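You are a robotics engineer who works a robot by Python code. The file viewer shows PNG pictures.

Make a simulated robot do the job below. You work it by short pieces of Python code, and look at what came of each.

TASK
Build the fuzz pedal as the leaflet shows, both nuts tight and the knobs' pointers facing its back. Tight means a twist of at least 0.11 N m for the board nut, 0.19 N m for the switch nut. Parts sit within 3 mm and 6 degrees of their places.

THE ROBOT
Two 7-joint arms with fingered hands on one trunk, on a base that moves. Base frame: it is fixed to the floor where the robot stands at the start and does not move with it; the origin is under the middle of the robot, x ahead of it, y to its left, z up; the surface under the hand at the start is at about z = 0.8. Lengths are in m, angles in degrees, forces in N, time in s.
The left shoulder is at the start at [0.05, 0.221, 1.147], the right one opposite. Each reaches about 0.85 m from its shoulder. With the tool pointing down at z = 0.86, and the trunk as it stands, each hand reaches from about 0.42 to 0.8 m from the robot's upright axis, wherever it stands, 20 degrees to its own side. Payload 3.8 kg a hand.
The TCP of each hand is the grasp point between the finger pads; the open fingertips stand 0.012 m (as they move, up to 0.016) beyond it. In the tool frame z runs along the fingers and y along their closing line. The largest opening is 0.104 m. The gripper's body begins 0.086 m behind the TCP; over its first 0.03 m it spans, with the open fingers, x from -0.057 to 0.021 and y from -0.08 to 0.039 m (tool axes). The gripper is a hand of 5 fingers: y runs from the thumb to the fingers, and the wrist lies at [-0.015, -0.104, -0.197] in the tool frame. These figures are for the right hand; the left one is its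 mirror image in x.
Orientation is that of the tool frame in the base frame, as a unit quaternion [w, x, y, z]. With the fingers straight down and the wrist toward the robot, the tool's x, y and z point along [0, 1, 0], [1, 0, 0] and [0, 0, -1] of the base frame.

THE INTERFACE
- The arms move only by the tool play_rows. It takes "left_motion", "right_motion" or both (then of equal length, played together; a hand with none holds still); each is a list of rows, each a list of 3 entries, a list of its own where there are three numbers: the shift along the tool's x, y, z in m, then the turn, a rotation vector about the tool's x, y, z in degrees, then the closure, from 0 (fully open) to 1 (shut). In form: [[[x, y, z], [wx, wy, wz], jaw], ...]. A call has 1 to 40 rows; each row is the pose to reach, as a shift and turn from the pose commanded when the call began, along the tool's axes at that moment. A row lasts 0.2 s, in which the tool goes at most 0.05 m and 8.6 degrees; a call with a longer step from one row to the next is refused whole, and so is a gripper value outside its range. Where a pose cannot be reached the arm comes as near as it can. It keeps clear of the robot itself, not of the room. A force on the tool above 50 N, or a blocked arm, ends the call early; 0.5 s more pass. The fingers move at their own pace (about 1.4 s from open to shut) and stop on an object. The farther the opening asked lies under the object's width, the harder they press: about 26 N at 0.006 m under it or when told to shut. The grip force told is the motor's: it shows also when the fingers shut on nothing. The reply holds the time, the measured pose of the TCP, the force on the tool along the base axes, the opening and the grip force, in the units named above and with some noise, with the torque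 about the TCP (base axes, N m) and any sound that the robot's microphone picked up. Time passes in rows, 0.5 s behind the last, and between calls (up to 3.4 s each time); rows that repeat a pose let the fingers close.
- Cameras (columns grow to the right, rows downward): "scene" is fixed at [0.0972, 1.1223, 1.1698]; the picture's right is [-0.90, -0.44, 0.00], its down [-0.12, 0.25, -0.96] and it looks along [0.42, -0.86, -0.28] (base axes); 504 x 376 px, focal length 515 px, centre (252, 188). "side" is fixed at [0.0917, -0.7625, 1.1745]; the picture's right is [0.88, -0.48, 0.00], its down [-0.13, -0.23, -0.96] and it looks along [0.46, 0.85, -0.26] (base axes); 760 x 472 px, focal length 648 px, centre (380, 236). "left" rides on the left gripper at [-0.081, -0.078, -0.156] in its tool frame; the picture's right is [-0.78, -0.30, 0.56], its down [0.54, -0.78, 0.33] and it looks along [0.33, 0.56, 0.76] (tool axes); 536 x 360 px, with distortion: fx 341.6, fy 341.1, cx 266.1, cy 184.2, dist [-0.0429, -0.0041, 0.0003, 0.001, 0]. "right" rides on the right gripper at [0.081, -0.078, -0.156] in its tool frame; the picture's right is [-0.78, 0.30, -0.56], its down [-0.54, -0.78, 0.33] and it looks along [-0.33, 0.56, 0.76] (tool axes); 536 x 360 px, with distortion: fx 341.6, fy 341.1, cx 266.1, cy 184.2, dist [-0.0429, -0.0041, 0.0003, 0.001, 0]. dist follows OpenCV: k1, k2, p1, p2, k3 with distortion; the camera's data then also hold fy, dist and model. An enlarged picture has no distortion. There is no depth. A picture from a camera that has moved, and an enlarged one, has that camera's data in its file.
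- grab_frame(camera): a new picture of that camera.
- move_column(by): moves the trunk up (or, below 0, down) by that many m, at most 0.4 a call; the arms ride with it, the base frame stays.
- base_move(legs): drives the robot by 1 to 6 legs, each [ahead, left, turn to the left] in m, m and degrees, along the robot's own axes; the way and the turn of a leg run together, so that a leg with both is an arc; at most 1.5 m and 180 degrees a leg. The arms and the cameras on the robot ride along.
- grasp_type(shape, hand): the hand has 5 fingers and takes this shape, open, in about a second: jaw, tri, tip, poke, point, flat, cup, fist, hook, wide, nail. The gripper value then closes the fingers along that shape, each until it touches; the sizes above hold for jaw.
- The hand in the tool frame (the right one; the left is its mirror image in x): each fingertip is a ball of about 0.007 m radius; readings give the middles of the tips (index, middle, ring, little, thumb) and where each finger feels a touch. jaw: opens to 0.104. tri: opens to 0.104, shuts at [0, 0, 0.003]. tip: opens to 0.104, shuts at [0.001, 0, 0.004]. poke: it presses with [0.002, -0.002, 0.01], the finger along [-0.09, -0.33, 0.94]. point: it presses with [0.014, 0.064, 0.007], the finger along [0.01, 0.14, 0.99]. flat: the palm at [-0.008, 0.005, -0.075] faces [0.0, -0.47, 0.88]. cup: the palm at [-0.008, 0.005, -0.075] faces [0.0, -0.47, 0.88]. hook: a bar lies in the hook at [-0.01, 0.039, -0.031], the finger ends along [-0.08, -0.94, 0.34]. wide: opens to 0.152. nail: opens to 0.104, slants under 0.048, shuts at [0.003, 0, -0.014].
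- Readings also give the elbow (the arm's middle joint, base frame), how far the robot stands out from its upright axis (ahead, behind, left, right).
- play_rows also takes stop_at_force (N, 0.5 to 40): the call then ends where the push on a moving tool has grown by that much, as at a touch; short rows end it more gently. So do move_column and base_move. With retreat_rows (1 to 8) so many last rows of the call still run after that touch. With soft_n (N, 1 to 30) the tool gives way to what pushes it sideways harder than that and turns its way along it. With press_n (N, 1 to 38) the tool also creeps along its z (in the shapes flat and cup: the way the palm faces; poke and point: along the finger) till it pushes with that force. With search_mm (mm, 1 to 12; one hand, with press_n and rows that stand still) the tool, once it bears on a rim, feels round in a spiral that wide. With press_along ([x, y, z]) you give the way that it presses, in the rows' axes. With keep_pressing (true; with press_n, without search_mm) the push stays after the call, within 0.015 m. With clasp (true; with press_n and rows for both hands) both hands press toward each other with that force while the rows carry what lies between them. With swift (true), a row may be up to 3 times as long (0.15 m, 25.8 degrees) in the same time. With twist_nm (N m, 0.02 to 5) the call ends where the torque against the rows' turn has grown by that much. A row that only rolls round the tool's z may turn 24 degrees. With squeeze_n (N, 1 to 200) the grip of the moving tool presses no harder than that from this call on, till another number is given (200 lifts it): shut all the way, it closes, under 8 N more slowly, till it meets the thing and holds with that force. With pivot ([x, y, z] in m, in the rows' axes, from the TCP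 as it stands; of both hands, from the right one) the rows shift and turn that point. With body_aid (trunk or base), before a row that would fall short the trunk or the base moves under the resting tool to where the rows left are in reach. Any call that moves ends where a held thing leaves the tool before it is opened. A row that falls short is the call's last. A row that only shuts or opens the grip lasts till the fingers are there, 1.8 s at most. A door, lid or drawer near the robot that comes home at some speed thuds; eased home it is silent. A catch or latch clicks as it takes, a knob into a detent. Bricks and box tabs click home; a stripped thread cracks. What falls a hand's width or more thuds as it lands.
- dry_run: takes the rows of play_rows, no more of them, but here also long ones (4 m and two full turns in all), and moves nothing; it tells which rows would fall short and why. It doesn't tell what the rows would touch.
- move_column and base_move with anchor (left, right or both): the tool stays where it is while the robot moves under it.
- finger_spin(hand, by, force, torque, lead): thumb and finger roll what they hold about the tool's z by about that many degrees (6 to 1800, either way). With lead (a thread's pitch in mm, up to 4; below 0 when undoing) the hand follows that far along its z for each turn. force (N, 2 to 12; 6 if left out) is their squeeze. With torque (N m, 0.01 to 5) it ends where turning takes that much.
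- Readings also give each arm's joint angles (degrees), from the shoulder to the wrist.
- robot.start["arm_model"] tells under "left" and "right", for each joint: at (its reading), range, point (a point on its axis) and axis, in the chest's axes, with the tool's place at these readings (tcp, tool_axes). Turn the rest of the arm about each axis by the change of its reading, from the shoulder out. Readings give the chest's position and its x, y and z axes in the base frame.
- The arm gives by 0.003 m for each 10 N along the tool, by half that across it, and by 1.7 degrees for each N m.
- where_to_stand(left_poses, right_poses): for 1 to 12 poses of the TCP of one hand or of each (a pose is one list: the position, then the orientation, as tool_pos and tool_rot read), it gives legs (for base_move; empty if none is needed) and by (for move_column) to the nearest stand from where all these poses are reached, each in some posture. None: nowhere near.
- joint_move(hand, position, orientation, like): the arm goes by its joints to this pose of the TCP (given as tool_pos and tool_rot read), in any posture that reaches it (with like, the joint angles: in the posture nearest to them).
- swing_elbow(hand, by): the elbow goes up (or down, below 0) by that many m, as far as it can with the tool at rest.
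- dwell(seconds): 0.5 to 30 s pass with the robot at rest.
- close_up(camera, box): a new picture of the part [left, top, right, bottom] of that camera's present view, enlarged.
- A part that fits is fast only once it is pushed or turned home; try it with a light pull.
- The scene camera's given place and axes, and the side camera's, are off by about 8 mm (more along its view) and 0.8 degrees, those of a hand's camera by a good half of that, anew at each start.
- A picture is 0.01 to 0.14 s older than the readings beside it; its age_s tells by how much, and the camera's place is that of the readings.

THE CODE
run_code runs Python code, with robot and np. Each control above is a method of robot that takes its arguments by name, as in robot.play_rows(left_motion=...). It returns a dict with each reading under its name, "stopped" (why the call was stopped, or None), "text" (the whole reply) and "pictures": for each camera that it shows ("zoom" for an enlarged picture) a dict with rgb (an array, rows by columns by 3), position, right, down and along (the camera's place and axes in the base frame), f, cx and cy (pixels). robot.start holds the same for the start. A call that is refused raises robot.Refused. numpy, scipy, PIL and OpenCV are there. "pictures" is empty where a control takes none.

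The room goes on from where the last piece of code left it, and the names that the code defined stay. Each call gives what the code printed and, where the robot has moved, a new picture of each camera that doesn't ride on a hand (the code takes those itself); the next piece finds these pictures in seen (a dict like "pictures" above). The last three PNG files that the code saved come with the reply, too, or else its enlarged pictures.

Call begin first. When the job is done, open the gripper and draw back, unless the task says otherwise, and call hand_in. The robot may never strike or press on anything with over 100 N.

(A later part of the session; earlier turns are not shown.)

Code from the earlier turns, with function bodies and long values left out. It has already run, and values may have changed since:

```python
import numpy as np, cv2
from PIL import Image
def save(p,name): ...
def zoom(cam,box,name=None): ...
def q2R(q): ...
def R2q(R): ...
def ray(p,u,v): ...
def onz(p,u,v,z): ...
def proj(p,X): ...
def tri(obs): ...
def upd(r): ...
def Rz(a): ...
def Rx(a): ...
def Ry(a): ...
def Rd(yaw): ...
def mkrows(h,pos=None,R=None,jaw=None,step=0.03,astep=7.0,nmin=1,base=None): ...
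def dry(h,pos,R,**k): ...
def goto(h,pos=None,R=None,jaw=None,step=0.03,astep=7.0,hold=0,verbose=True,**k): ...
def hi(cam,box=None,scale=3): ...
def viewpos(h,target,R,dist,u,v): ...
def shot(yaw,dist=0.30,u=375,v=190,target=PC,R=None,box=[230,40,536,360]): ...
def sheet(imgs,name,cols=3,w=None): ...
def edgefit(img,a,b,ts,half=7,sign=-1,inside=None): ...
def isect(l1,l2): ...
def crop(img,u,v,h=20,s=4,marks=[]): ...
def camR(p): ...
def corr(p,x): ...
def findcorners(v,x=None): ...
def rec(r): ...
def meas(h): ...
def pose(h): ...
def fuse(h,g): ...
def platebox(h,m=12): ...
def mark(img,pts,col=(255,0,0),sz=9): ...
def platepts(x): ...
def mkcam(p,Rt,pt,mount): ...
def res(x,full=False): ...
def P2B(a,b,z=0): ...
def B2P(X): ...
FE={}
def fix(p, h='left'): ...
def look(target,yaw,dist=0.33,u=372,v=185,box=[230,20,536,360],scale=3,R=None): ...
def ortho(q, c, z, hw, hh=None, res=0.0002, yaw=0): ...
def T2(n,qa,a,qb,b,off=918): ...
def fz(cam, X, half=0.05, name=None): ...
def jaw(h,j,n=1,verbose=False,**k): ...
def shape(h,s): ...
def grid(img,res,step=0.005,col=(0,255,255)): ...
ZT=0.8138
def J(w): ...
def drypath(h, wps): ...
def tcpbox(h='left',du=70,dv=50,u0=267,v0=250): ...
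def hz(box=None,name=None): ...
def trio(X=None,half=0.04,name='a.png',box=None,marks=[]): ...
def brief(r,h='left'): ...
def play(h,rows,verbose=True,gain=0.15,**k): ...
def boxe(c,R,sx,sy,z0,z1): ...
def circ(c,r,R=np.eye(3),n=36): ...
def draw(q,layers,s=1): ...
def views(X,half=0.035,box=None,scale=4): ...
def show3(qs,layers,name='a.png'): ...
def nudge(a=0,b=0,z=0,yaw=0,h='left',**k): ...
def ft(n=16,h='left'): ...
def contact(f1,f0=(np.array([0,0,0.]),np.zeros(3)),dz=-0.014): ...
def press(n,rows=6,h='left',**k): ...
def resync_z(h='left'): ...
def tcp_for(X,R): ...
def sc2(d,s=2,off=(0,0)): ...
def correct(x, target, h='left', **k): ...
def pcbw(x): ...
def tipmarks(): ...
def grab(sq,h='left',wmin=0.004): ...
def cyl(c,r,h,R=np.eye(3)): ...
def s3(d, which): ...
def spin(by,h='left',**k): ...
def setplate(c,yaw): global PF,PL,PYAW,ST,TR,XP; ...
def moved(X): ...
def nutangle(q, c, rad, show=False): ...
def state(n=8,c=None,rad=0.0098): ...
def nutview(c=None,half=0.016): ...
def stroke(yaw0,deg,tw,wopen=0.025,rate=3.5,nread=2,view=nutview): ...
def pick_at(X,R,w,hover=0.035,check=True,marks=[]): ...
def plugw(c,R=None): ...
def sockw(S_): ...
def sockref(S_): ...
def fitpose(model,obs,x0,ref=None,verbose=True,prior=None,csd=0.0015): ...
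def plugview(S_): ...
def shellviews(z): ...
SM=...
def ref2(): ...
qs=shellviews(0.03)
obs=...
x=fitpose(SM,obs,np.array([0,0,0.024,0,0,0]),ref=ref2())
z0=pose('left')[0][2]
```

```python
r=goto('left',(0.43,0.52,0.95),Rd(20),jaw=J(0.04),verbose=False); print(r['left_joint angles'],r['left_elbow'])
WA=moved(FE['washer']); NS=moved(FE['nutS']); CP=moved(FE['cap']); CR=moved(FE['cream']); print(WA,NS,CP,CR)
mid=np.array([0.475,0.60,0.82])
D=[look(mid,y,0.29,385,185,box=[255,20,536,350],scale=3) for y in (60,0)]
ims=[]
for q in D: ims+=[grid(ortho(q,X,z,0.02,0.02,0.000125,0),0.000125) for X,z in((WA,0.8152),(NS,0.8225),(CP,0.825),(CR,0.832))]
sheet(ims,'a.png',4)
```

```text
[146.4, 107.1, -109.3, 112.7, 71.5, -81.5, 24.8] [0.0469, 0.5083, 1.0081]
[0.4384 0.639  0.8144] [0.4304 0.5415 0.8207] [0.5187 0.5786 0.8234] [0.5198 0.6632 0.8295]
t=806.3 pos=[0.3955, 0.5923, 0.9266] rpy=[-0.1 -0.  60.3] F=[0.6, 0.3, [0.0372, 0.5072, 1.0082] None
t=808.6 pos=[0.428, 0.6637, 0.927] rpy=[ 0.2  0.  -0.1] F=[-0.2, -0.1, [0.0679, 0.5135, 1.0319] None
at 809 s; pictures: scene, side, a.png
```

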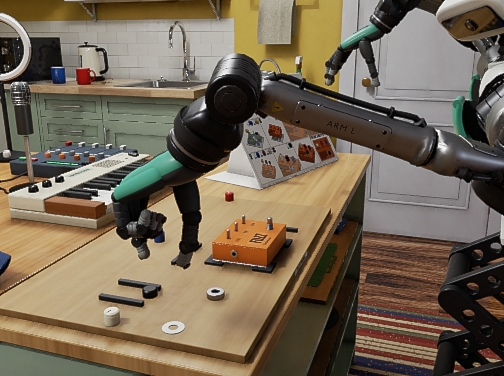

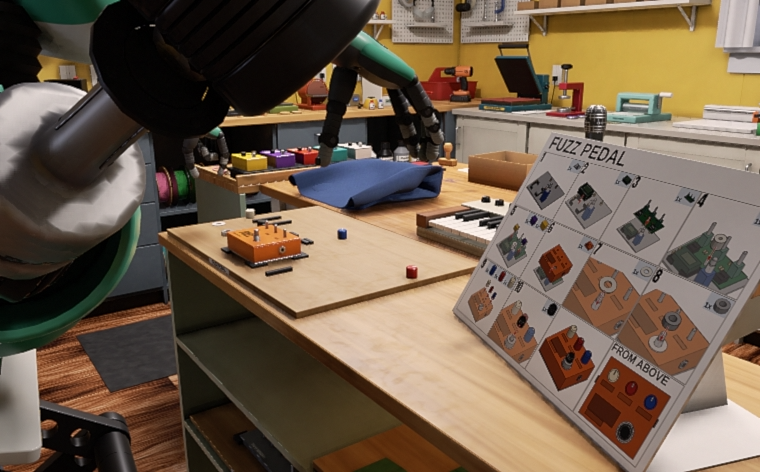

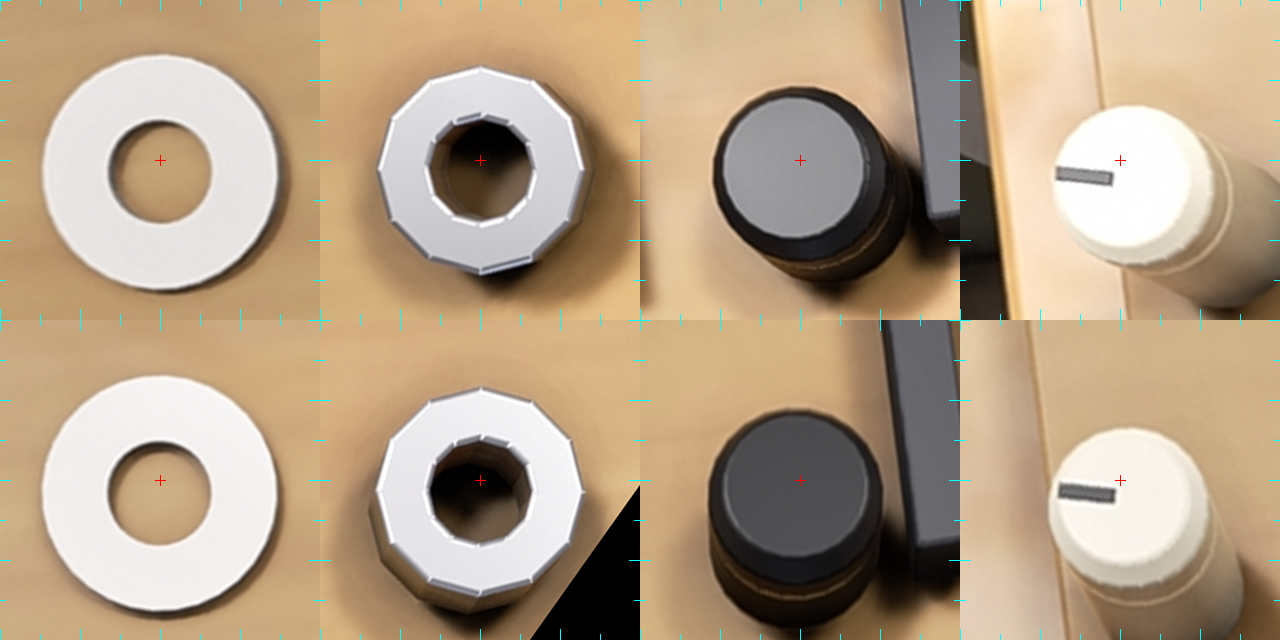

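```python
WA=np.array([0.4369,0.6390,ZT]); NS=np.array([0.4290,0.5414,0.8225]); CP=np.array([0.5182,0.5792,0.825]); CR=np.array([0.5177,0.6627,0.832])
RG=Rd(70); NAIL=np.array([-0.0016,-0.0008,-0.006])
r=goto('left',WA+[0,0,0.08],RG,verbose=False)
shape('left','nail'); r=jaw('left',J(0.040),3,verbose=True); print(r['left_fingertips'])
r=goto('left',WA+[0,0,0.03]-RG@NAIL,step=0.01,verbose=False)
r=goto('left',WA+[0,0,0.005]-RG@NAIL,step=0.003,stop_at_force=2,hold=2)
a,b,c=trio(WA+[0,0,0.01],half=0.045,box=[180,170,360,320],marks=[WA]+tipmarks())
```

```text
t=814.5 pos=[0.4356, 0.6389, 0.8954] rpy=[ 0.2 -0.1 70.1] F=[0.0, 0.0, -0.1] T=[-0.04, 0.0, -0.04] open=0.0395 grip=0.1 || mean force: [0.18, -0.02, 0.08]
[[-0.0009, 0.0262, -0.0136], [0.009, -0.0038, -0.0464], [0.0243, -0.0072, -0.0547], [0.0357, -0.0081, -0.0621], [-0.0014, -0.0273, -0.0149]]
t=818.5 pos=[0.437, 0.64, 0.8143] rpy=[ 0.2  0.  70.2] F=[0.1, -0.6, 0.2] T=[-0.01, 0.05, 0.01] open=0.0407 grip=0.1 || mean force: [-0.09, 0.39, -0.09]
at 819 s; pictures: scene, side, a.png
```

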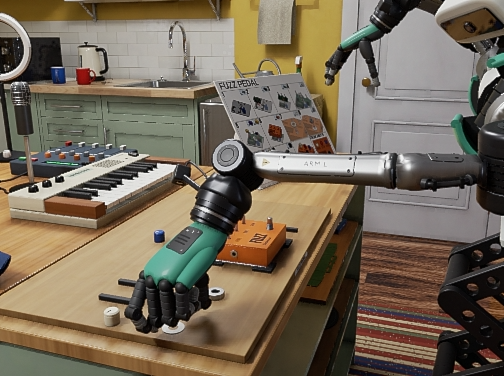

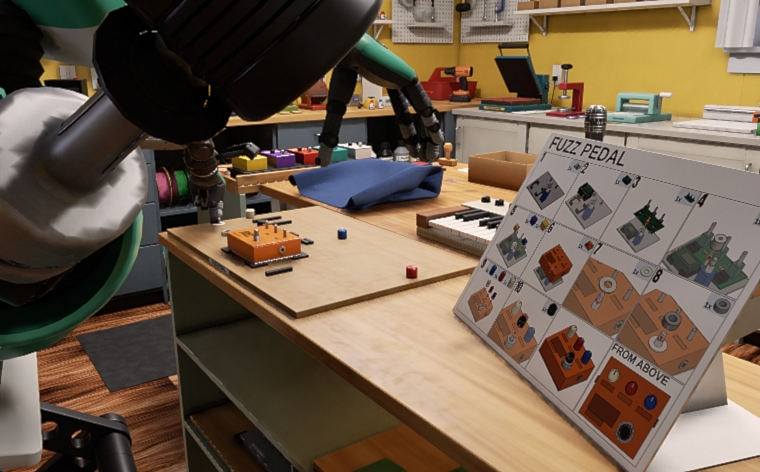

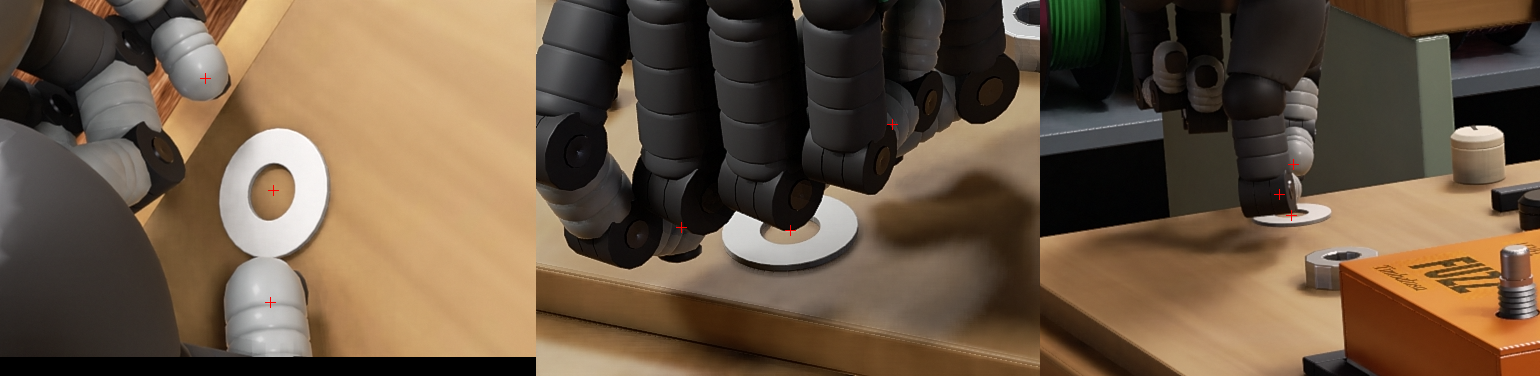

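```python
r=nudge(z=-0.009,step=0.0007,stop_at_force=1.5)
r=press(3,3)
r=play('left',[[[0,0,0],[0,0,0],1.0]]*10,press_n=3,squeeze_n=5); print(r['left_fingertips'])
a,b,c=trio(WA+[0,0,0.01],half=0.045,box=[180,170,360,320],name='b.png')
r=nudge(z=0.024,step=0.008,hold=1); fuse('left',1)
a,b,c=trio(WA+[0,0,0.025],half=0.045,box=[180,170,360,320])
```

```text
t=822.4 pos=[0.4353, 0.6408, 0.8041] rpy=[ 0.2  0.  70.2] F=[-0.1, 0.4, 0.9] T=[0.03, 0.0, 0.02] open=0.0407 grip=0.0 || touch: [[-0.005, 0.0239, -0.0065], -, -, -, -] | stopped in row 13 (left hand): FORCE
t=823.3 pos=[0.4351, 0.6406, 0.8044] rpy=[ 0.1 -0.1 70.2] F=[0.7, -0.7, 3.2] T=[0.05, -0.02, -0.01] open=0.0406 grip=0.0 || mean force: [-0.24, -0.23, 2.09] | touch: [[-0.0055, 0.0238, -0.0054], -, -, -, -]
t=826.9 pos=[0.4352, 0.6408, 0.8045] rpy=[ 0.1 -0.1 70.2] F=[-1.3, -0.5, 1.3] T=[0.0, -0.02, -0.02] open=0.0202 grip=4.5 || mean force: [-0.77, -0.22, 3.38] | touch: [[-0.0002, 0.0115, -0.0074], -, -, -, [0.0006, -0.0147, -0.0067]]
[[-0.0034, 0.017, -0.0127], [0.0086, -0.003, -0.0575], [0.0252, -0.0046, -0.0634], [0.0371, -0.0055, -0.0696], [-0.0035, -0.02, -0.0144]]
t=827.9 pos=[0.4354, 0.6411, 0.828] rpy=[ 0.1  0.  70.2] F=[0.3, -0.3, -0.5] T=[0.02, 0.02, 0.0] open=0.0197 grip=5.3 || touch: [[0.0024, 0.0127, -0.007], -, -, -, [0.0007, -0.0144, -0.0073]]
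at 828 s; pictures: scene, side, b.png, a.png
```

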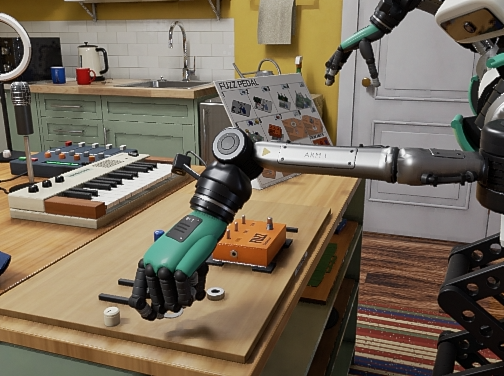

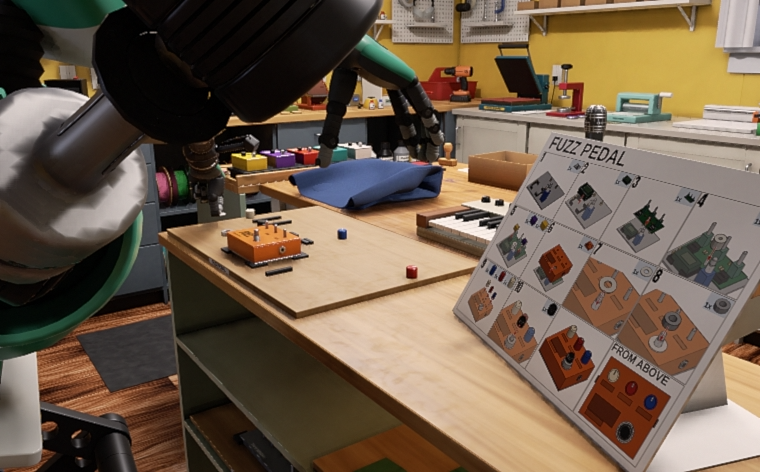

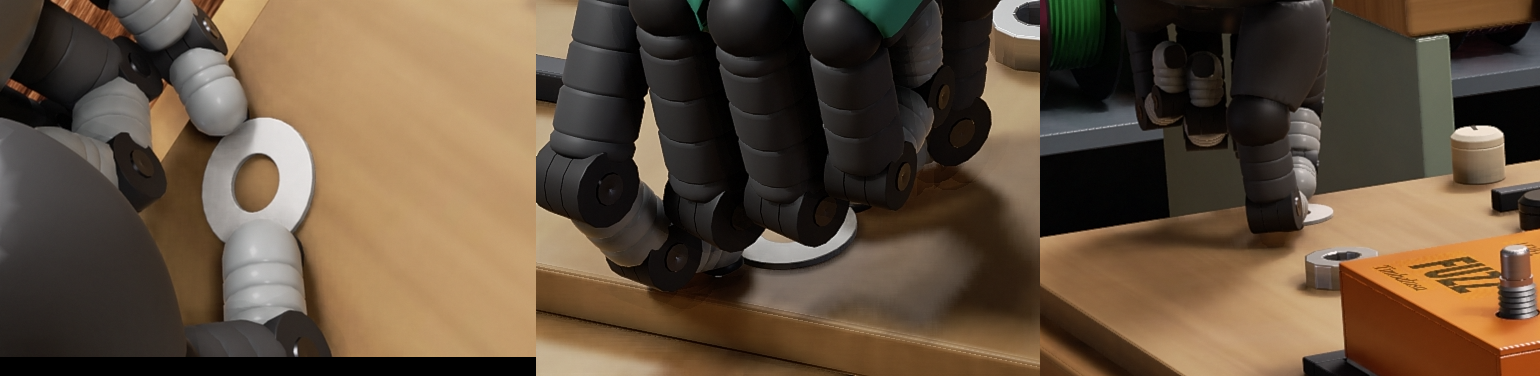

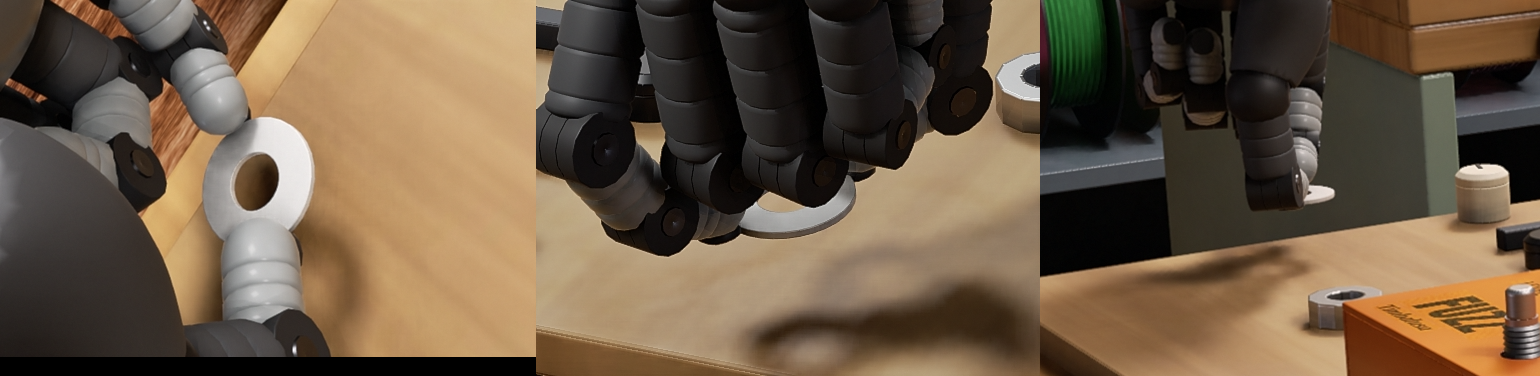

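```python
r=goto('left',pose('left')[0]*[1,1,0]+[0,0,0.895],step=0.008,verbose=False)
RP=Rd(85); WOFF=np.array([-0.003,-0.001,-0.0105])
SW=P2B(-0.0265,-0.028,0.0514)
r=goto('left',SW+[0,0,0.035]-RP@WOFF,RP,step=0.01,astep=2)
r=goto('left',SW+[0,0,0.007]-RP@WOFF,step=0.003,stop_at_force=1.5,hold=2)
def wview(X):
    qs=(fix(hi('left',[205,185,345,290],6)),fz('scene',X,0.03),fz('side',X,0.03))
    save(qs[0],'h.png'); sheet([draw(qs[1],[],2)[126:626,184:824],draw(qs[2],[],2)[222:722,440:1080]],'a.png',2); return qs
qs=wview(SW)
```

```text
t=837.6 pos=[0.4249, 0.3463, 0.8956] rpy=[ 0.  -0.1 85. ] F=[0.2, 1.1, 0.0] T=[-0.01, -0.02, 0.04] open=0.0198 grip=5.4 || touch: [[0.002, 0.0117, -0.0068], -, -, -, [0.0008, -0.0141, -0.0067]]
t=840.2 pos=[0.4281, 0.3477, 0.8669] rpy=[ 0.1 -0.1 84.7] F=[-0.6, -0.3, 0.2] T=[-0.01, 0.01, 0.01] open=0.0198 grip=5.3 || mean force: [-0.2, 0.04, 0.27] | touch: [[0.0018, 0.0122, -0.0075], -, -, -, [0.0017, -0.016, -0.0053]]
at 840 s; pictures: scene, side, h.png, a.png
```

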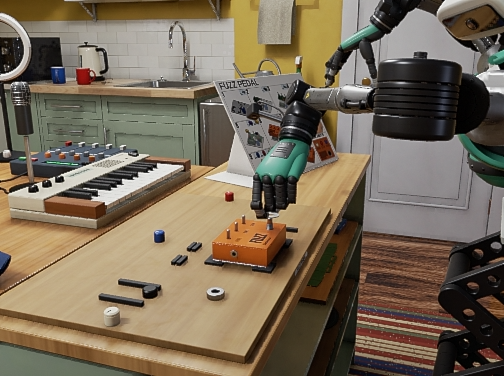

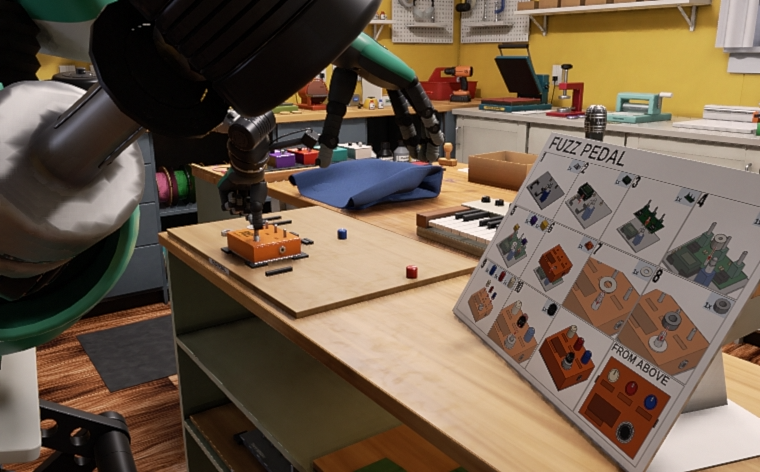

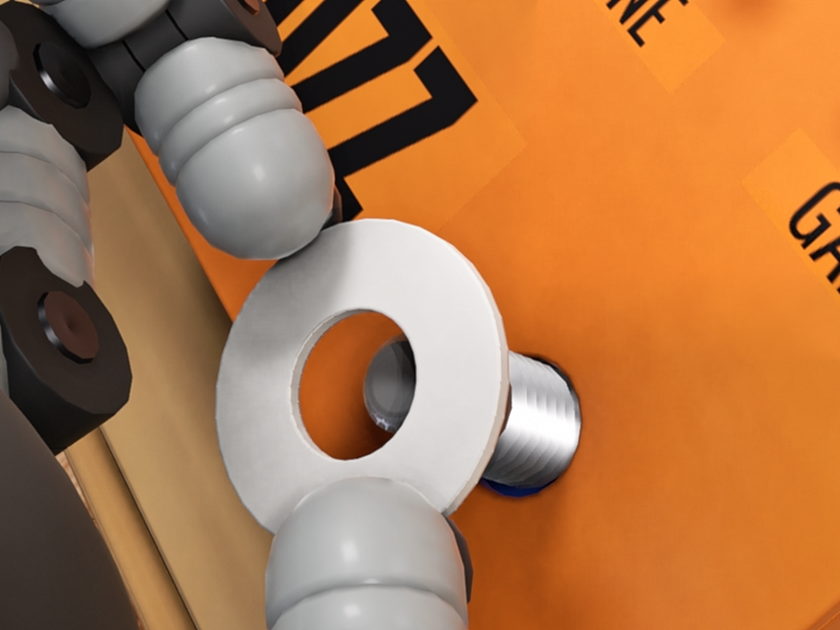

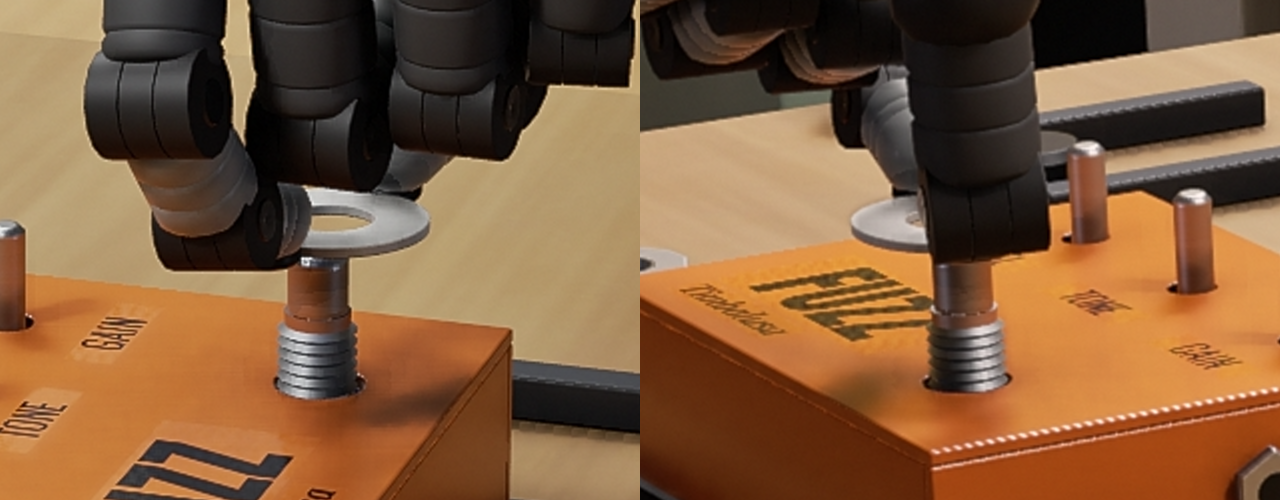

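```python
ref=ref2(); ref['hS']=P2B(-0.0267,-0.028,0.0327)
obs=[(qs[0],dict(c=(353,385)),dict(sw=(392,386)),2.5),(qs[1],s3(dict(c=(329,217.5)),1),s3(dict(sw=(317.5,253),hS=(320,383)),1),0.8),(qs[2],s3(dict(c=(944,219)),2),s3(dict(hS=(967,379)),2),0.8)]
x=fitpose(dict(c=(0,0,0)),obs,np.array([-0.0265,-0.028,0.058,0,0,0]),ref=ref,prior=[.005,.005,.005,.01,.01,.01])
r=correct(x,(-0.0265,-0.028,0.055))
r=nudge(z=-0.008,step=0.0007,stop_at_force=1.2,hold=2)
qs=wview(SW-[0,0,0.005])
```

```text
pos mm [-28.19 -28.02  57.64] rot [-0.  0. -0.] sd [0.3  0.45 0.35] [0.01 0.01 0.01] cam [ 0.7  0.1  0.1  0.2 -0.4  0.4  0.4  0.3  0.9] rms 1.25 max 3.5
t=841.2 pos=[0.4297, 0.3476, 0.8655] rpy=[ 0.1  0.  85. ] F=[0.7, 0.2, -0.4] T=[-0.02, -0.02, -0.04] open=0.0198 grip=5.4 || mean force: [0.1, -0.16, 0.41] | touch: [[0.002, 0.0123, -0.0072], -, -, -, [0.0022, -0.015, -0.0054]]
t=844.2 pos=[0.4287, 0.347, 0.8571] rpy=[-0.1 -0.  84.8] F=[-1.0, 0.1, -0.3] T=[-0.02, -0.03, 0.01] open=0.0201 grip=4.4 || mean force: [0.04, -0.03, 0.13] | touch: [[0.0019, 0.0126, -0.0067], -, -, -, [0.0015, -0.0149, -0.0064]]
at 844 s; pictures: scene, side, h.png, a.png
```

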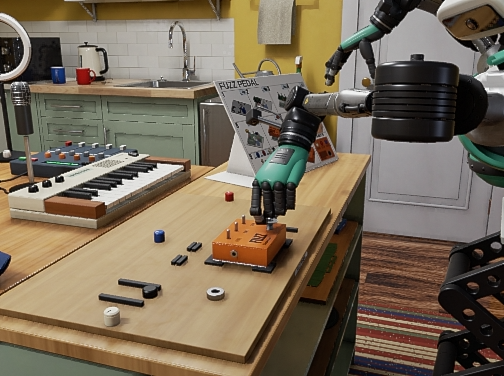

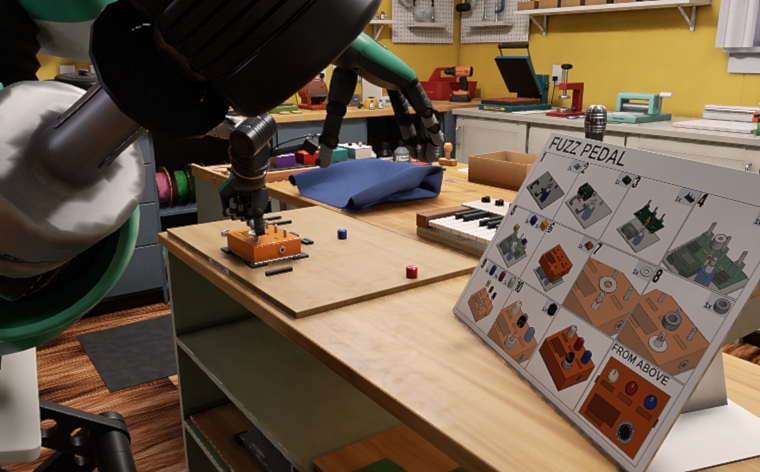

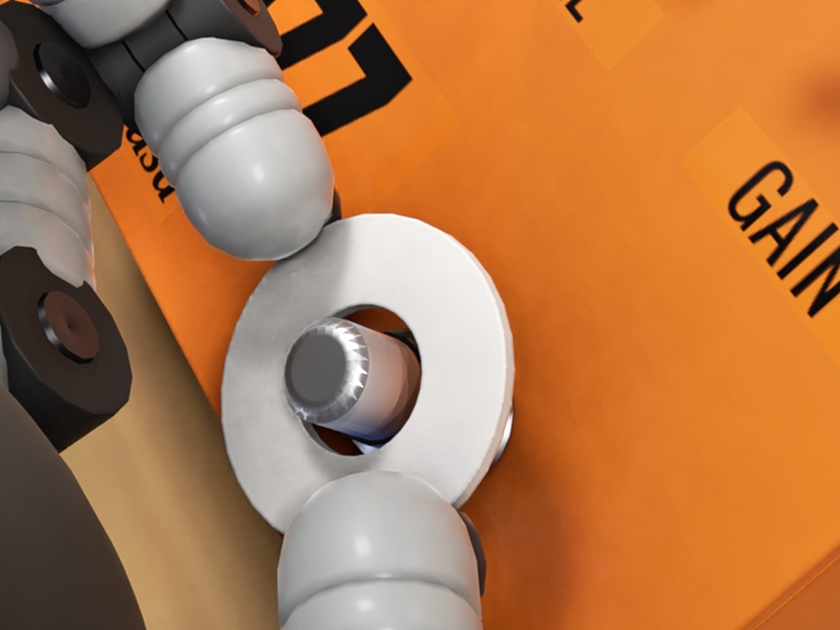

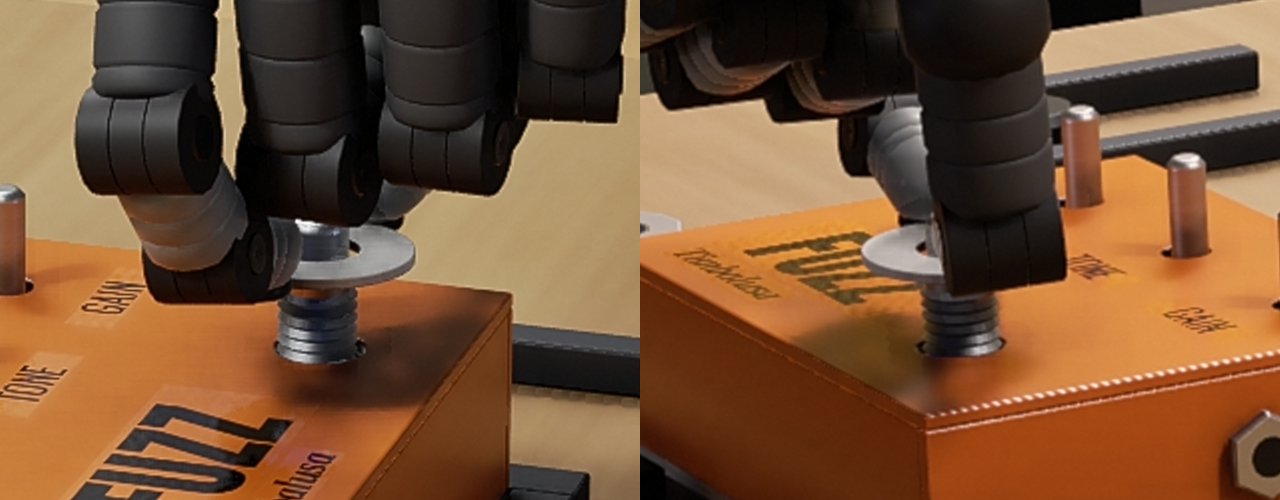

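```python
r=nudge(-0.0004,-0.0003,0,hold=1,verbose=False)
z0=pose('left')[0][2]
r=nudge(z=-0.0135,step=0.0006,stop_at_force=1.5); print('height over the shell',0.047-0.0327+pose('left')[0][2]-z0)
qs=wview(SW-[0,0,0.012])
```

```text
t=846.9 pos=[0.4279, 0.3453, 0.8538] rpy=[ 0.   0.  84.8] F=[-0.2, 1.2, 1.3] T=[0.0, 0.0, -0.03] open=0.02 grip=4.6 || touch: [[0.0015, 0.0119, -0.0074], -, -, -, [0.002, -0.0148, -0.0072]] | stopped in row 8 (left hand): FORCE
height over the shell 0.011917905280638297
at 847 s; pictures: scene, side, h.png, a.png
```

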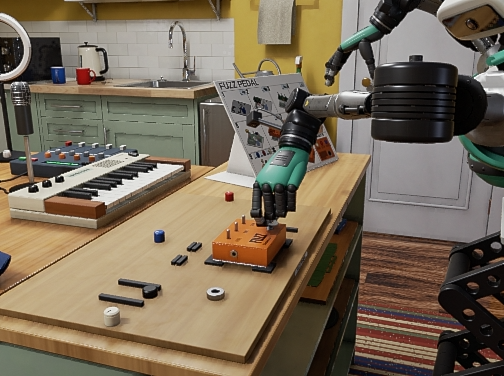

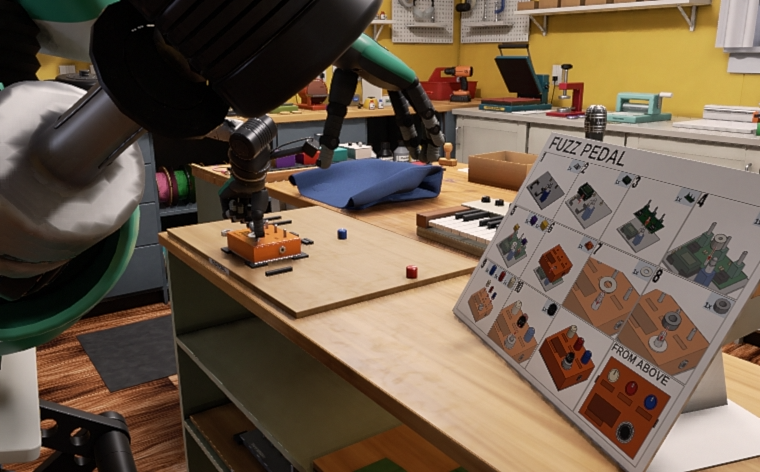

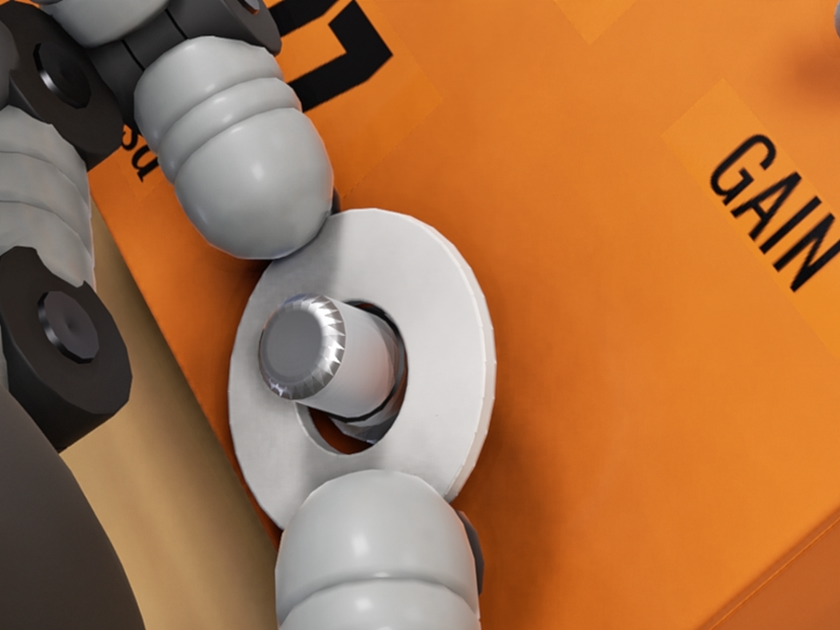

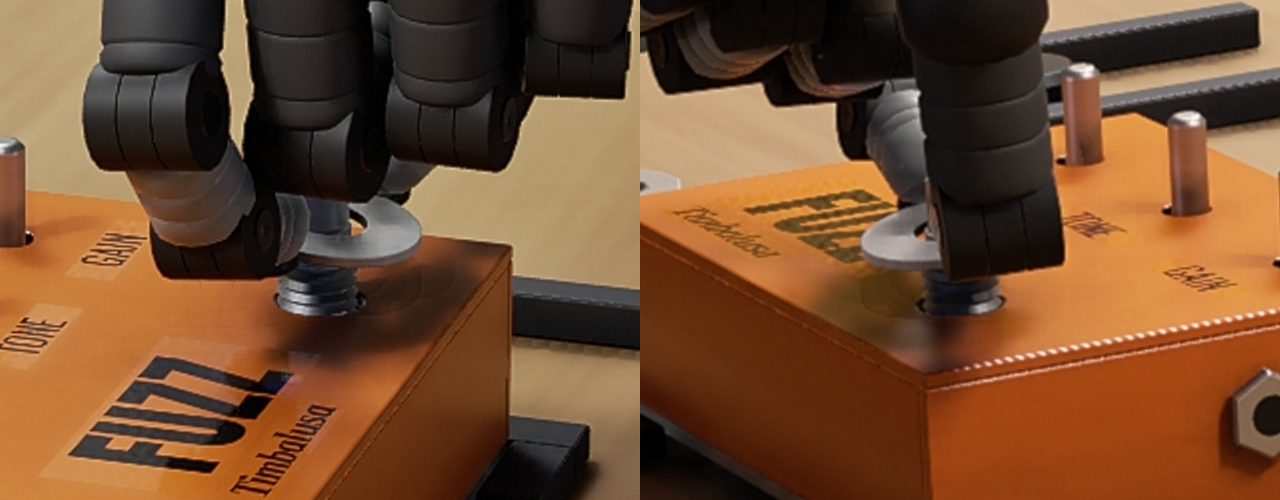

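```python
r=nudge(0.0005,0.0011,0.0007,hold=2)
r=nudge(z=-0.012,step=0.0006,stop_at_force=1.5); print('height over the shell',0.047-0.0327+pose('left')[0][2]-z0)
qs=wview(SW-[0,0,0.012])
```

```text
t=847.5 pos=[0.4283, 0.3469, 0.8546] rpy=[ 0.   0.  84.8] F=[-0.8, -1.3, 0.8] T=[0.01, -0.01, -0.02] open=0.0199 grip=5.3 || mean force: [-0.14, 0.41, -0.05] | touch: [[0.002, 0.0124, -0.0069], -, -, -, [0.0016, -0.0158, -0.0072]]
t=852.3 pos=[0.4303, 0.347, 0.8435] rpy=[ 0.   0.  84.8] F=[-0.4, 0.9, 1.6] T=[0.01, 0.0, 0.04] open=0.0204 grip=5.2 || touch: [[0.0014, 0.0121, -0.0077], -, -, -, [0.0007, -0.0148, -0.0067]] | stopped in row 20 (left hand): FORCE
height over the shell 0.001617905280638321
at 852 s; pictures: scene, side, h.png, a.png
```

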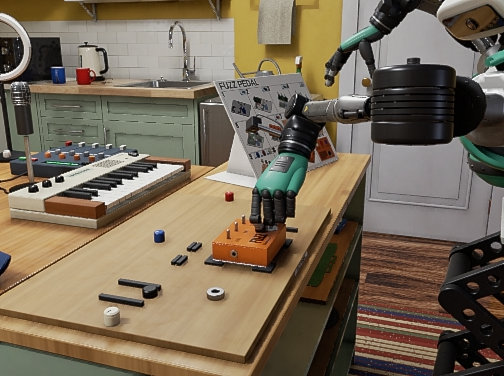

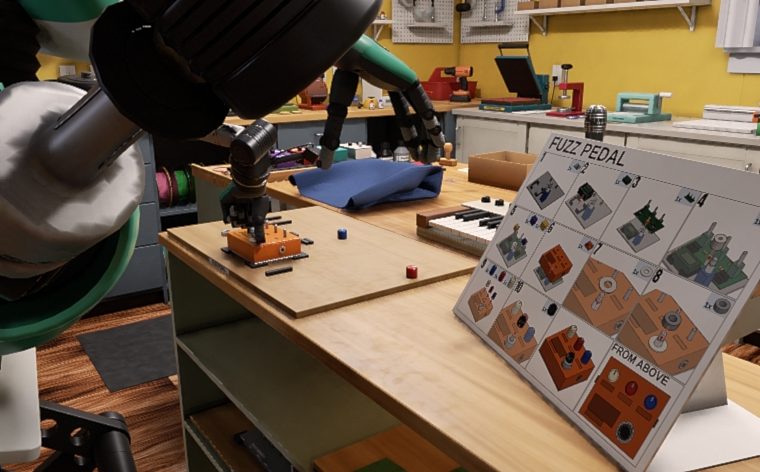

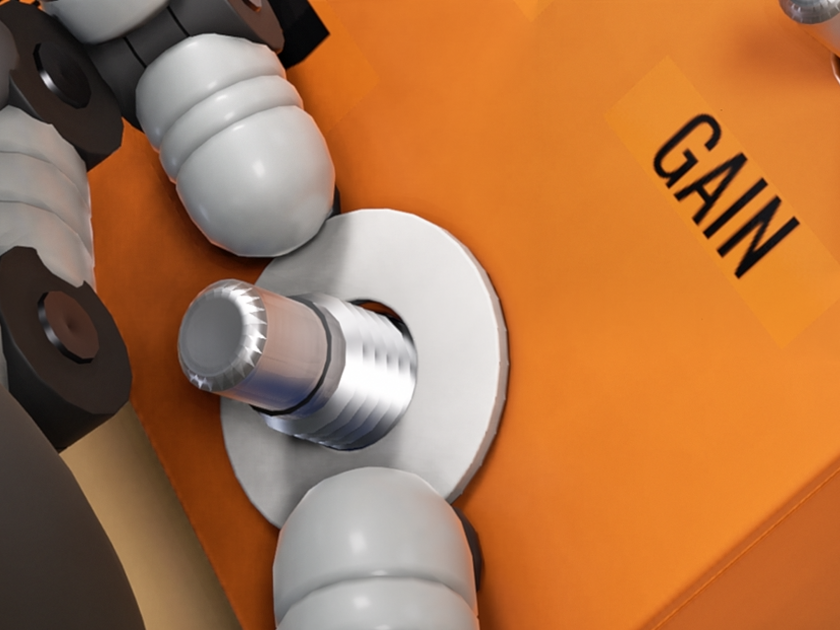

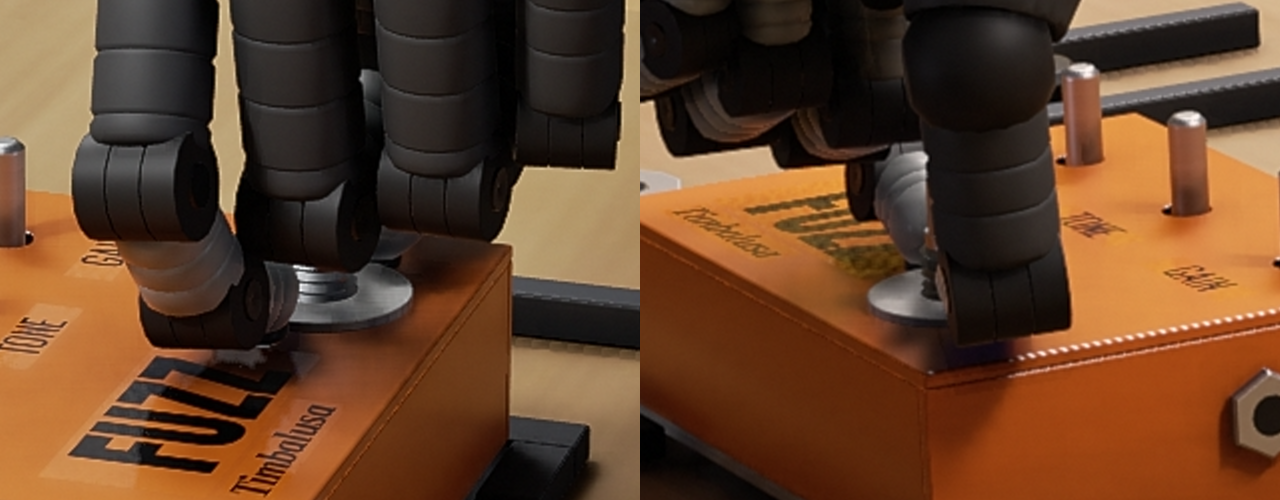

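```python
r=nudge(-0.0003,-0.0004,0.0006,hold=1,verbose=False)
r=jaw('left',J(0.035),3,verbose=True)
r=nudge(z=0.04,step=0.003,stop_at_force=2.5); r=nudge(z=0.04,step=0.015,verbose=False)
shape('left','tip')
sheet([draw(fz('scene',SW-[0,0,0.012],0.03),[],2)[126:626,184:824],draw(fz('side',SW-[0,0,0.012],0.03),[],2)[222:722,440:1080]],'b.png',2)
RG=Rd(75); GN=np.r_[NS[:2],ZT+0.0075]
r=pick_at(GN,RG,0.037,marks=[NS])
```

```text
t=854.8 pos=[0.4304, 0.3467, 0.8435] rpy=[ 0.  -0.1 84.7] F=[0.7, 0.5, 0.4] T=[0.0, -0.01, 0.02] open=0.0355 grip=0.0 || mean force: [-0.14, -0.2, 0.24]
t=857.9 pos=[0.4291, 0.3464, 0.8833] rpy=[ 0.  -0.1 84.7] F=[-0.9, -0.4, 0.2] T=[0.0, 0.01, 0.01] open=0.0352 grip=0.0
t=869.7 pos=[0.4276, 0.5414, 0.8243] rpy=[-0.1  0.1 74.8] F=[0.1, 0.9, 0.3] T=[0.0, -0.01, 0.02] open=0.0374 grip=0.0
at 870 s; pictures: scene, side, b.png, a.png
```

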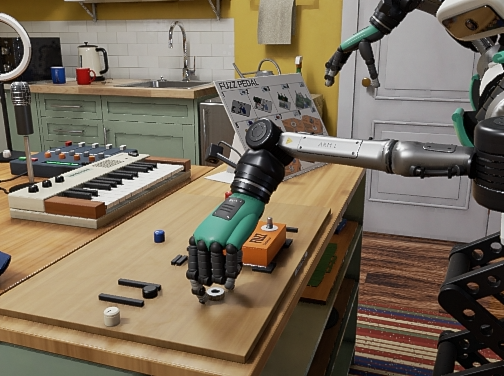

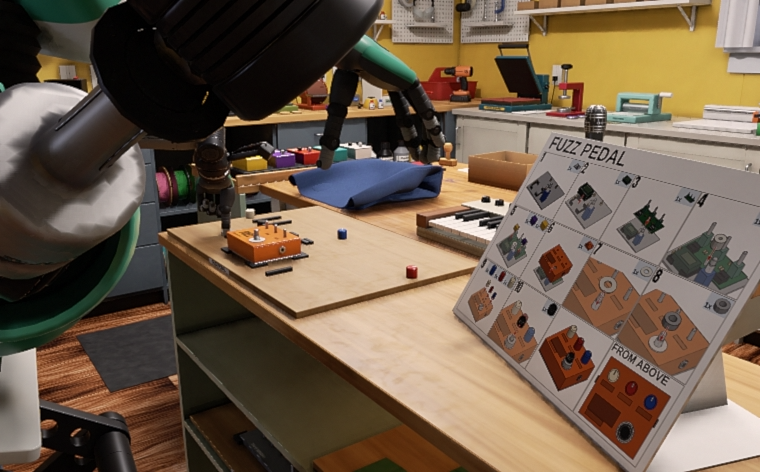

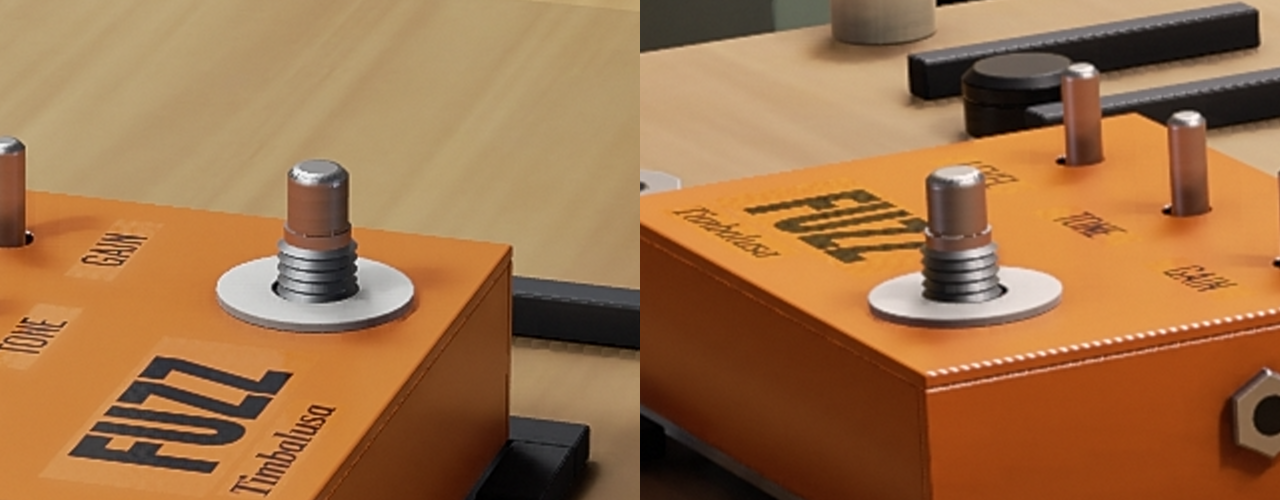

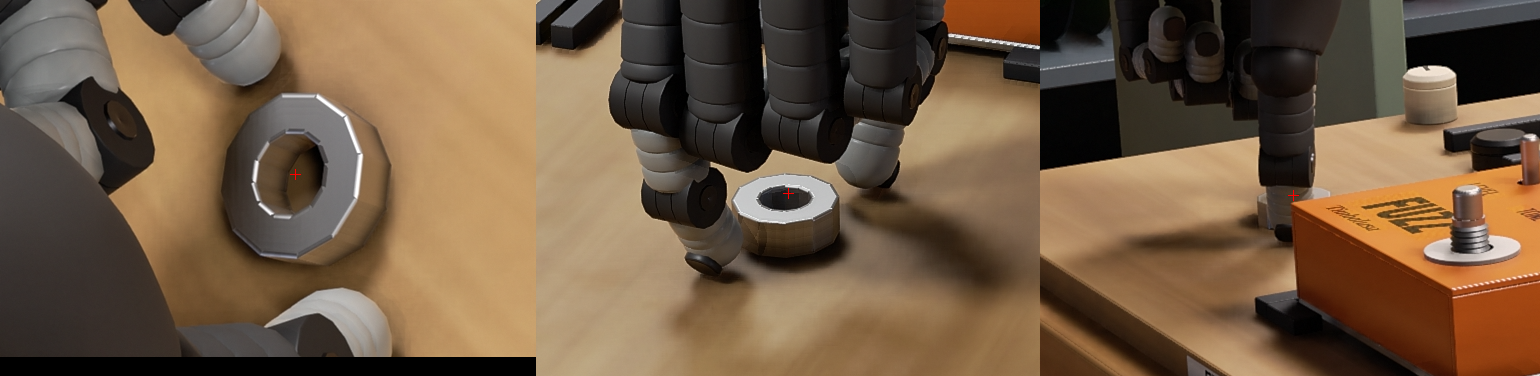

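```python
r=goto('left',pose('left')[0]+RG@[0,0.0018,0],gain=0,hold=1,verbose=False)
r=nudge(z=-0.004,step=0.0004,stop_at_force=1.5)
r=nudge(z=0.0007,hold=1,verbose=False)
grab(7)
r=nudge(z=0.02,step=0.004,hold=1)
a,b,c=trio(half=0.03)
```

```text
t=871.6 pos=[0.429, 0.5428, 0.8245] rpy=[ 0.   0.  74.8] F=[-0.4, 0.1, 0.5] T=[0.0, -0.03, 0.01] open=0.0374 grip=0.0 || touch: [[-0.0031, 0.028, 0.0114], -, -, -, -] | stopped in row 4 (left hand): FORCE
t=875.0 pos=[0.4281, 0.5428, 0.8245] rpy=[-0.1  0.1 74.8] F=[0.0, 1.1, 1.4] T=[0.01, -0.06, 0.0] open=0.0207 grip=6.5 || mean force: [0.0, 0.05, 0.64] | touch: [[0.0007, 0.0113, 0.0035], -, -, -, [-0.0004, -0.0134, 0.0038]]
[-0.0003, 0.016, 0.0035] [0.0002, -0.0189, 0.003]
t=876.4 pos=[0.4307, 0.5437, 0.8454] rpy=[-0.1  0.1 74.8] F=[1.0, 0.1, -0.8] T=[0.0, -0.02, -0.04] open=0.0194 grip=7.0 || touch: [[-0.0015, 0.0069, 0.0038], -, -, -, [0.0026, -0.0177, 0.0103]]
at 876 s; pictures: scene, side, a.png
```

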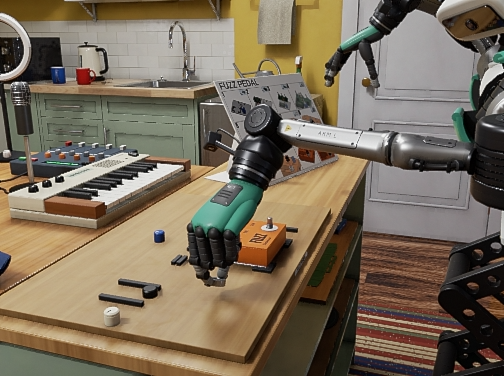

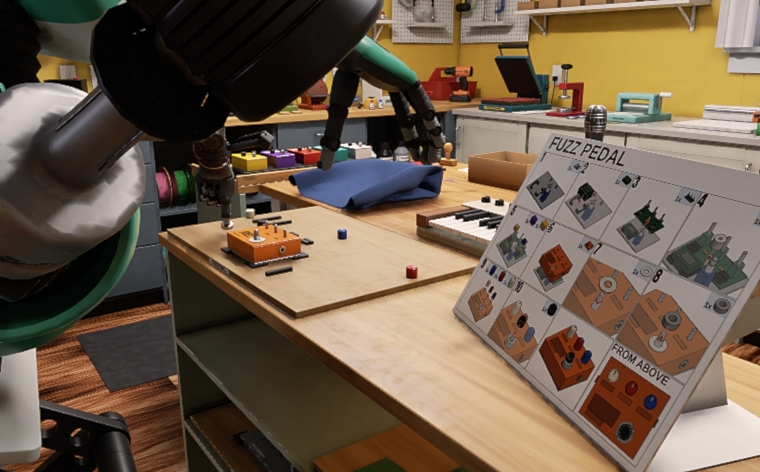

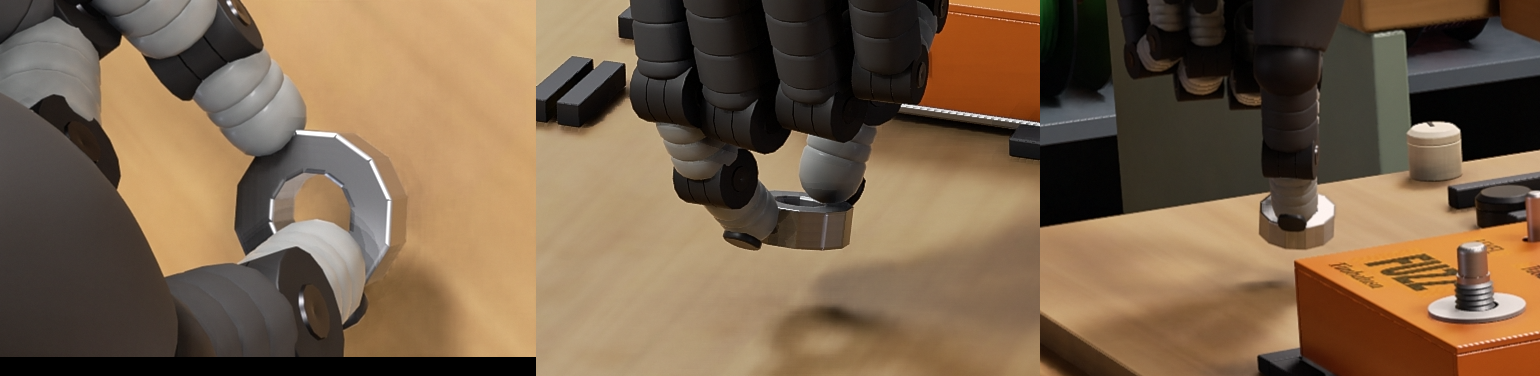

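```python
r=nudge(z=-0.020,step=0.0012,stop_at_force=1.5)
a,b,c=trio(half=0.03,name='b.png')
r=jaw('left',J(0.036),3,verbose=True)
a,b,c=trio(half=0.03)
```

```text
t=880.0 pos=[0.4295, 0.543, 0.8301] rpy=[-0.   0.1 74.8] F=[0.1, 0.2, -0.3] T=[0.0, -0.01, 0.0] open=0.019 grip=7.1 || touch: [[-0.0014, 0.0066, 0.0041], -, -, -, [0.0017, -0.0162, 0.0099]] | stopped in row 15 (left hand): FORCE
t=881.8 pos=[0.4298, 0.543, 0.83] rpy=[-0.1  0.1 74.8] F=[0.1, 0.0, 0.1] T=[-0.02, -0.04, -0.02] open=0.036 grip=0.1 || mean force: [0.0, 0.1, 0.03]
at 882 s; pictures: scene, side, b.png, a.png
```

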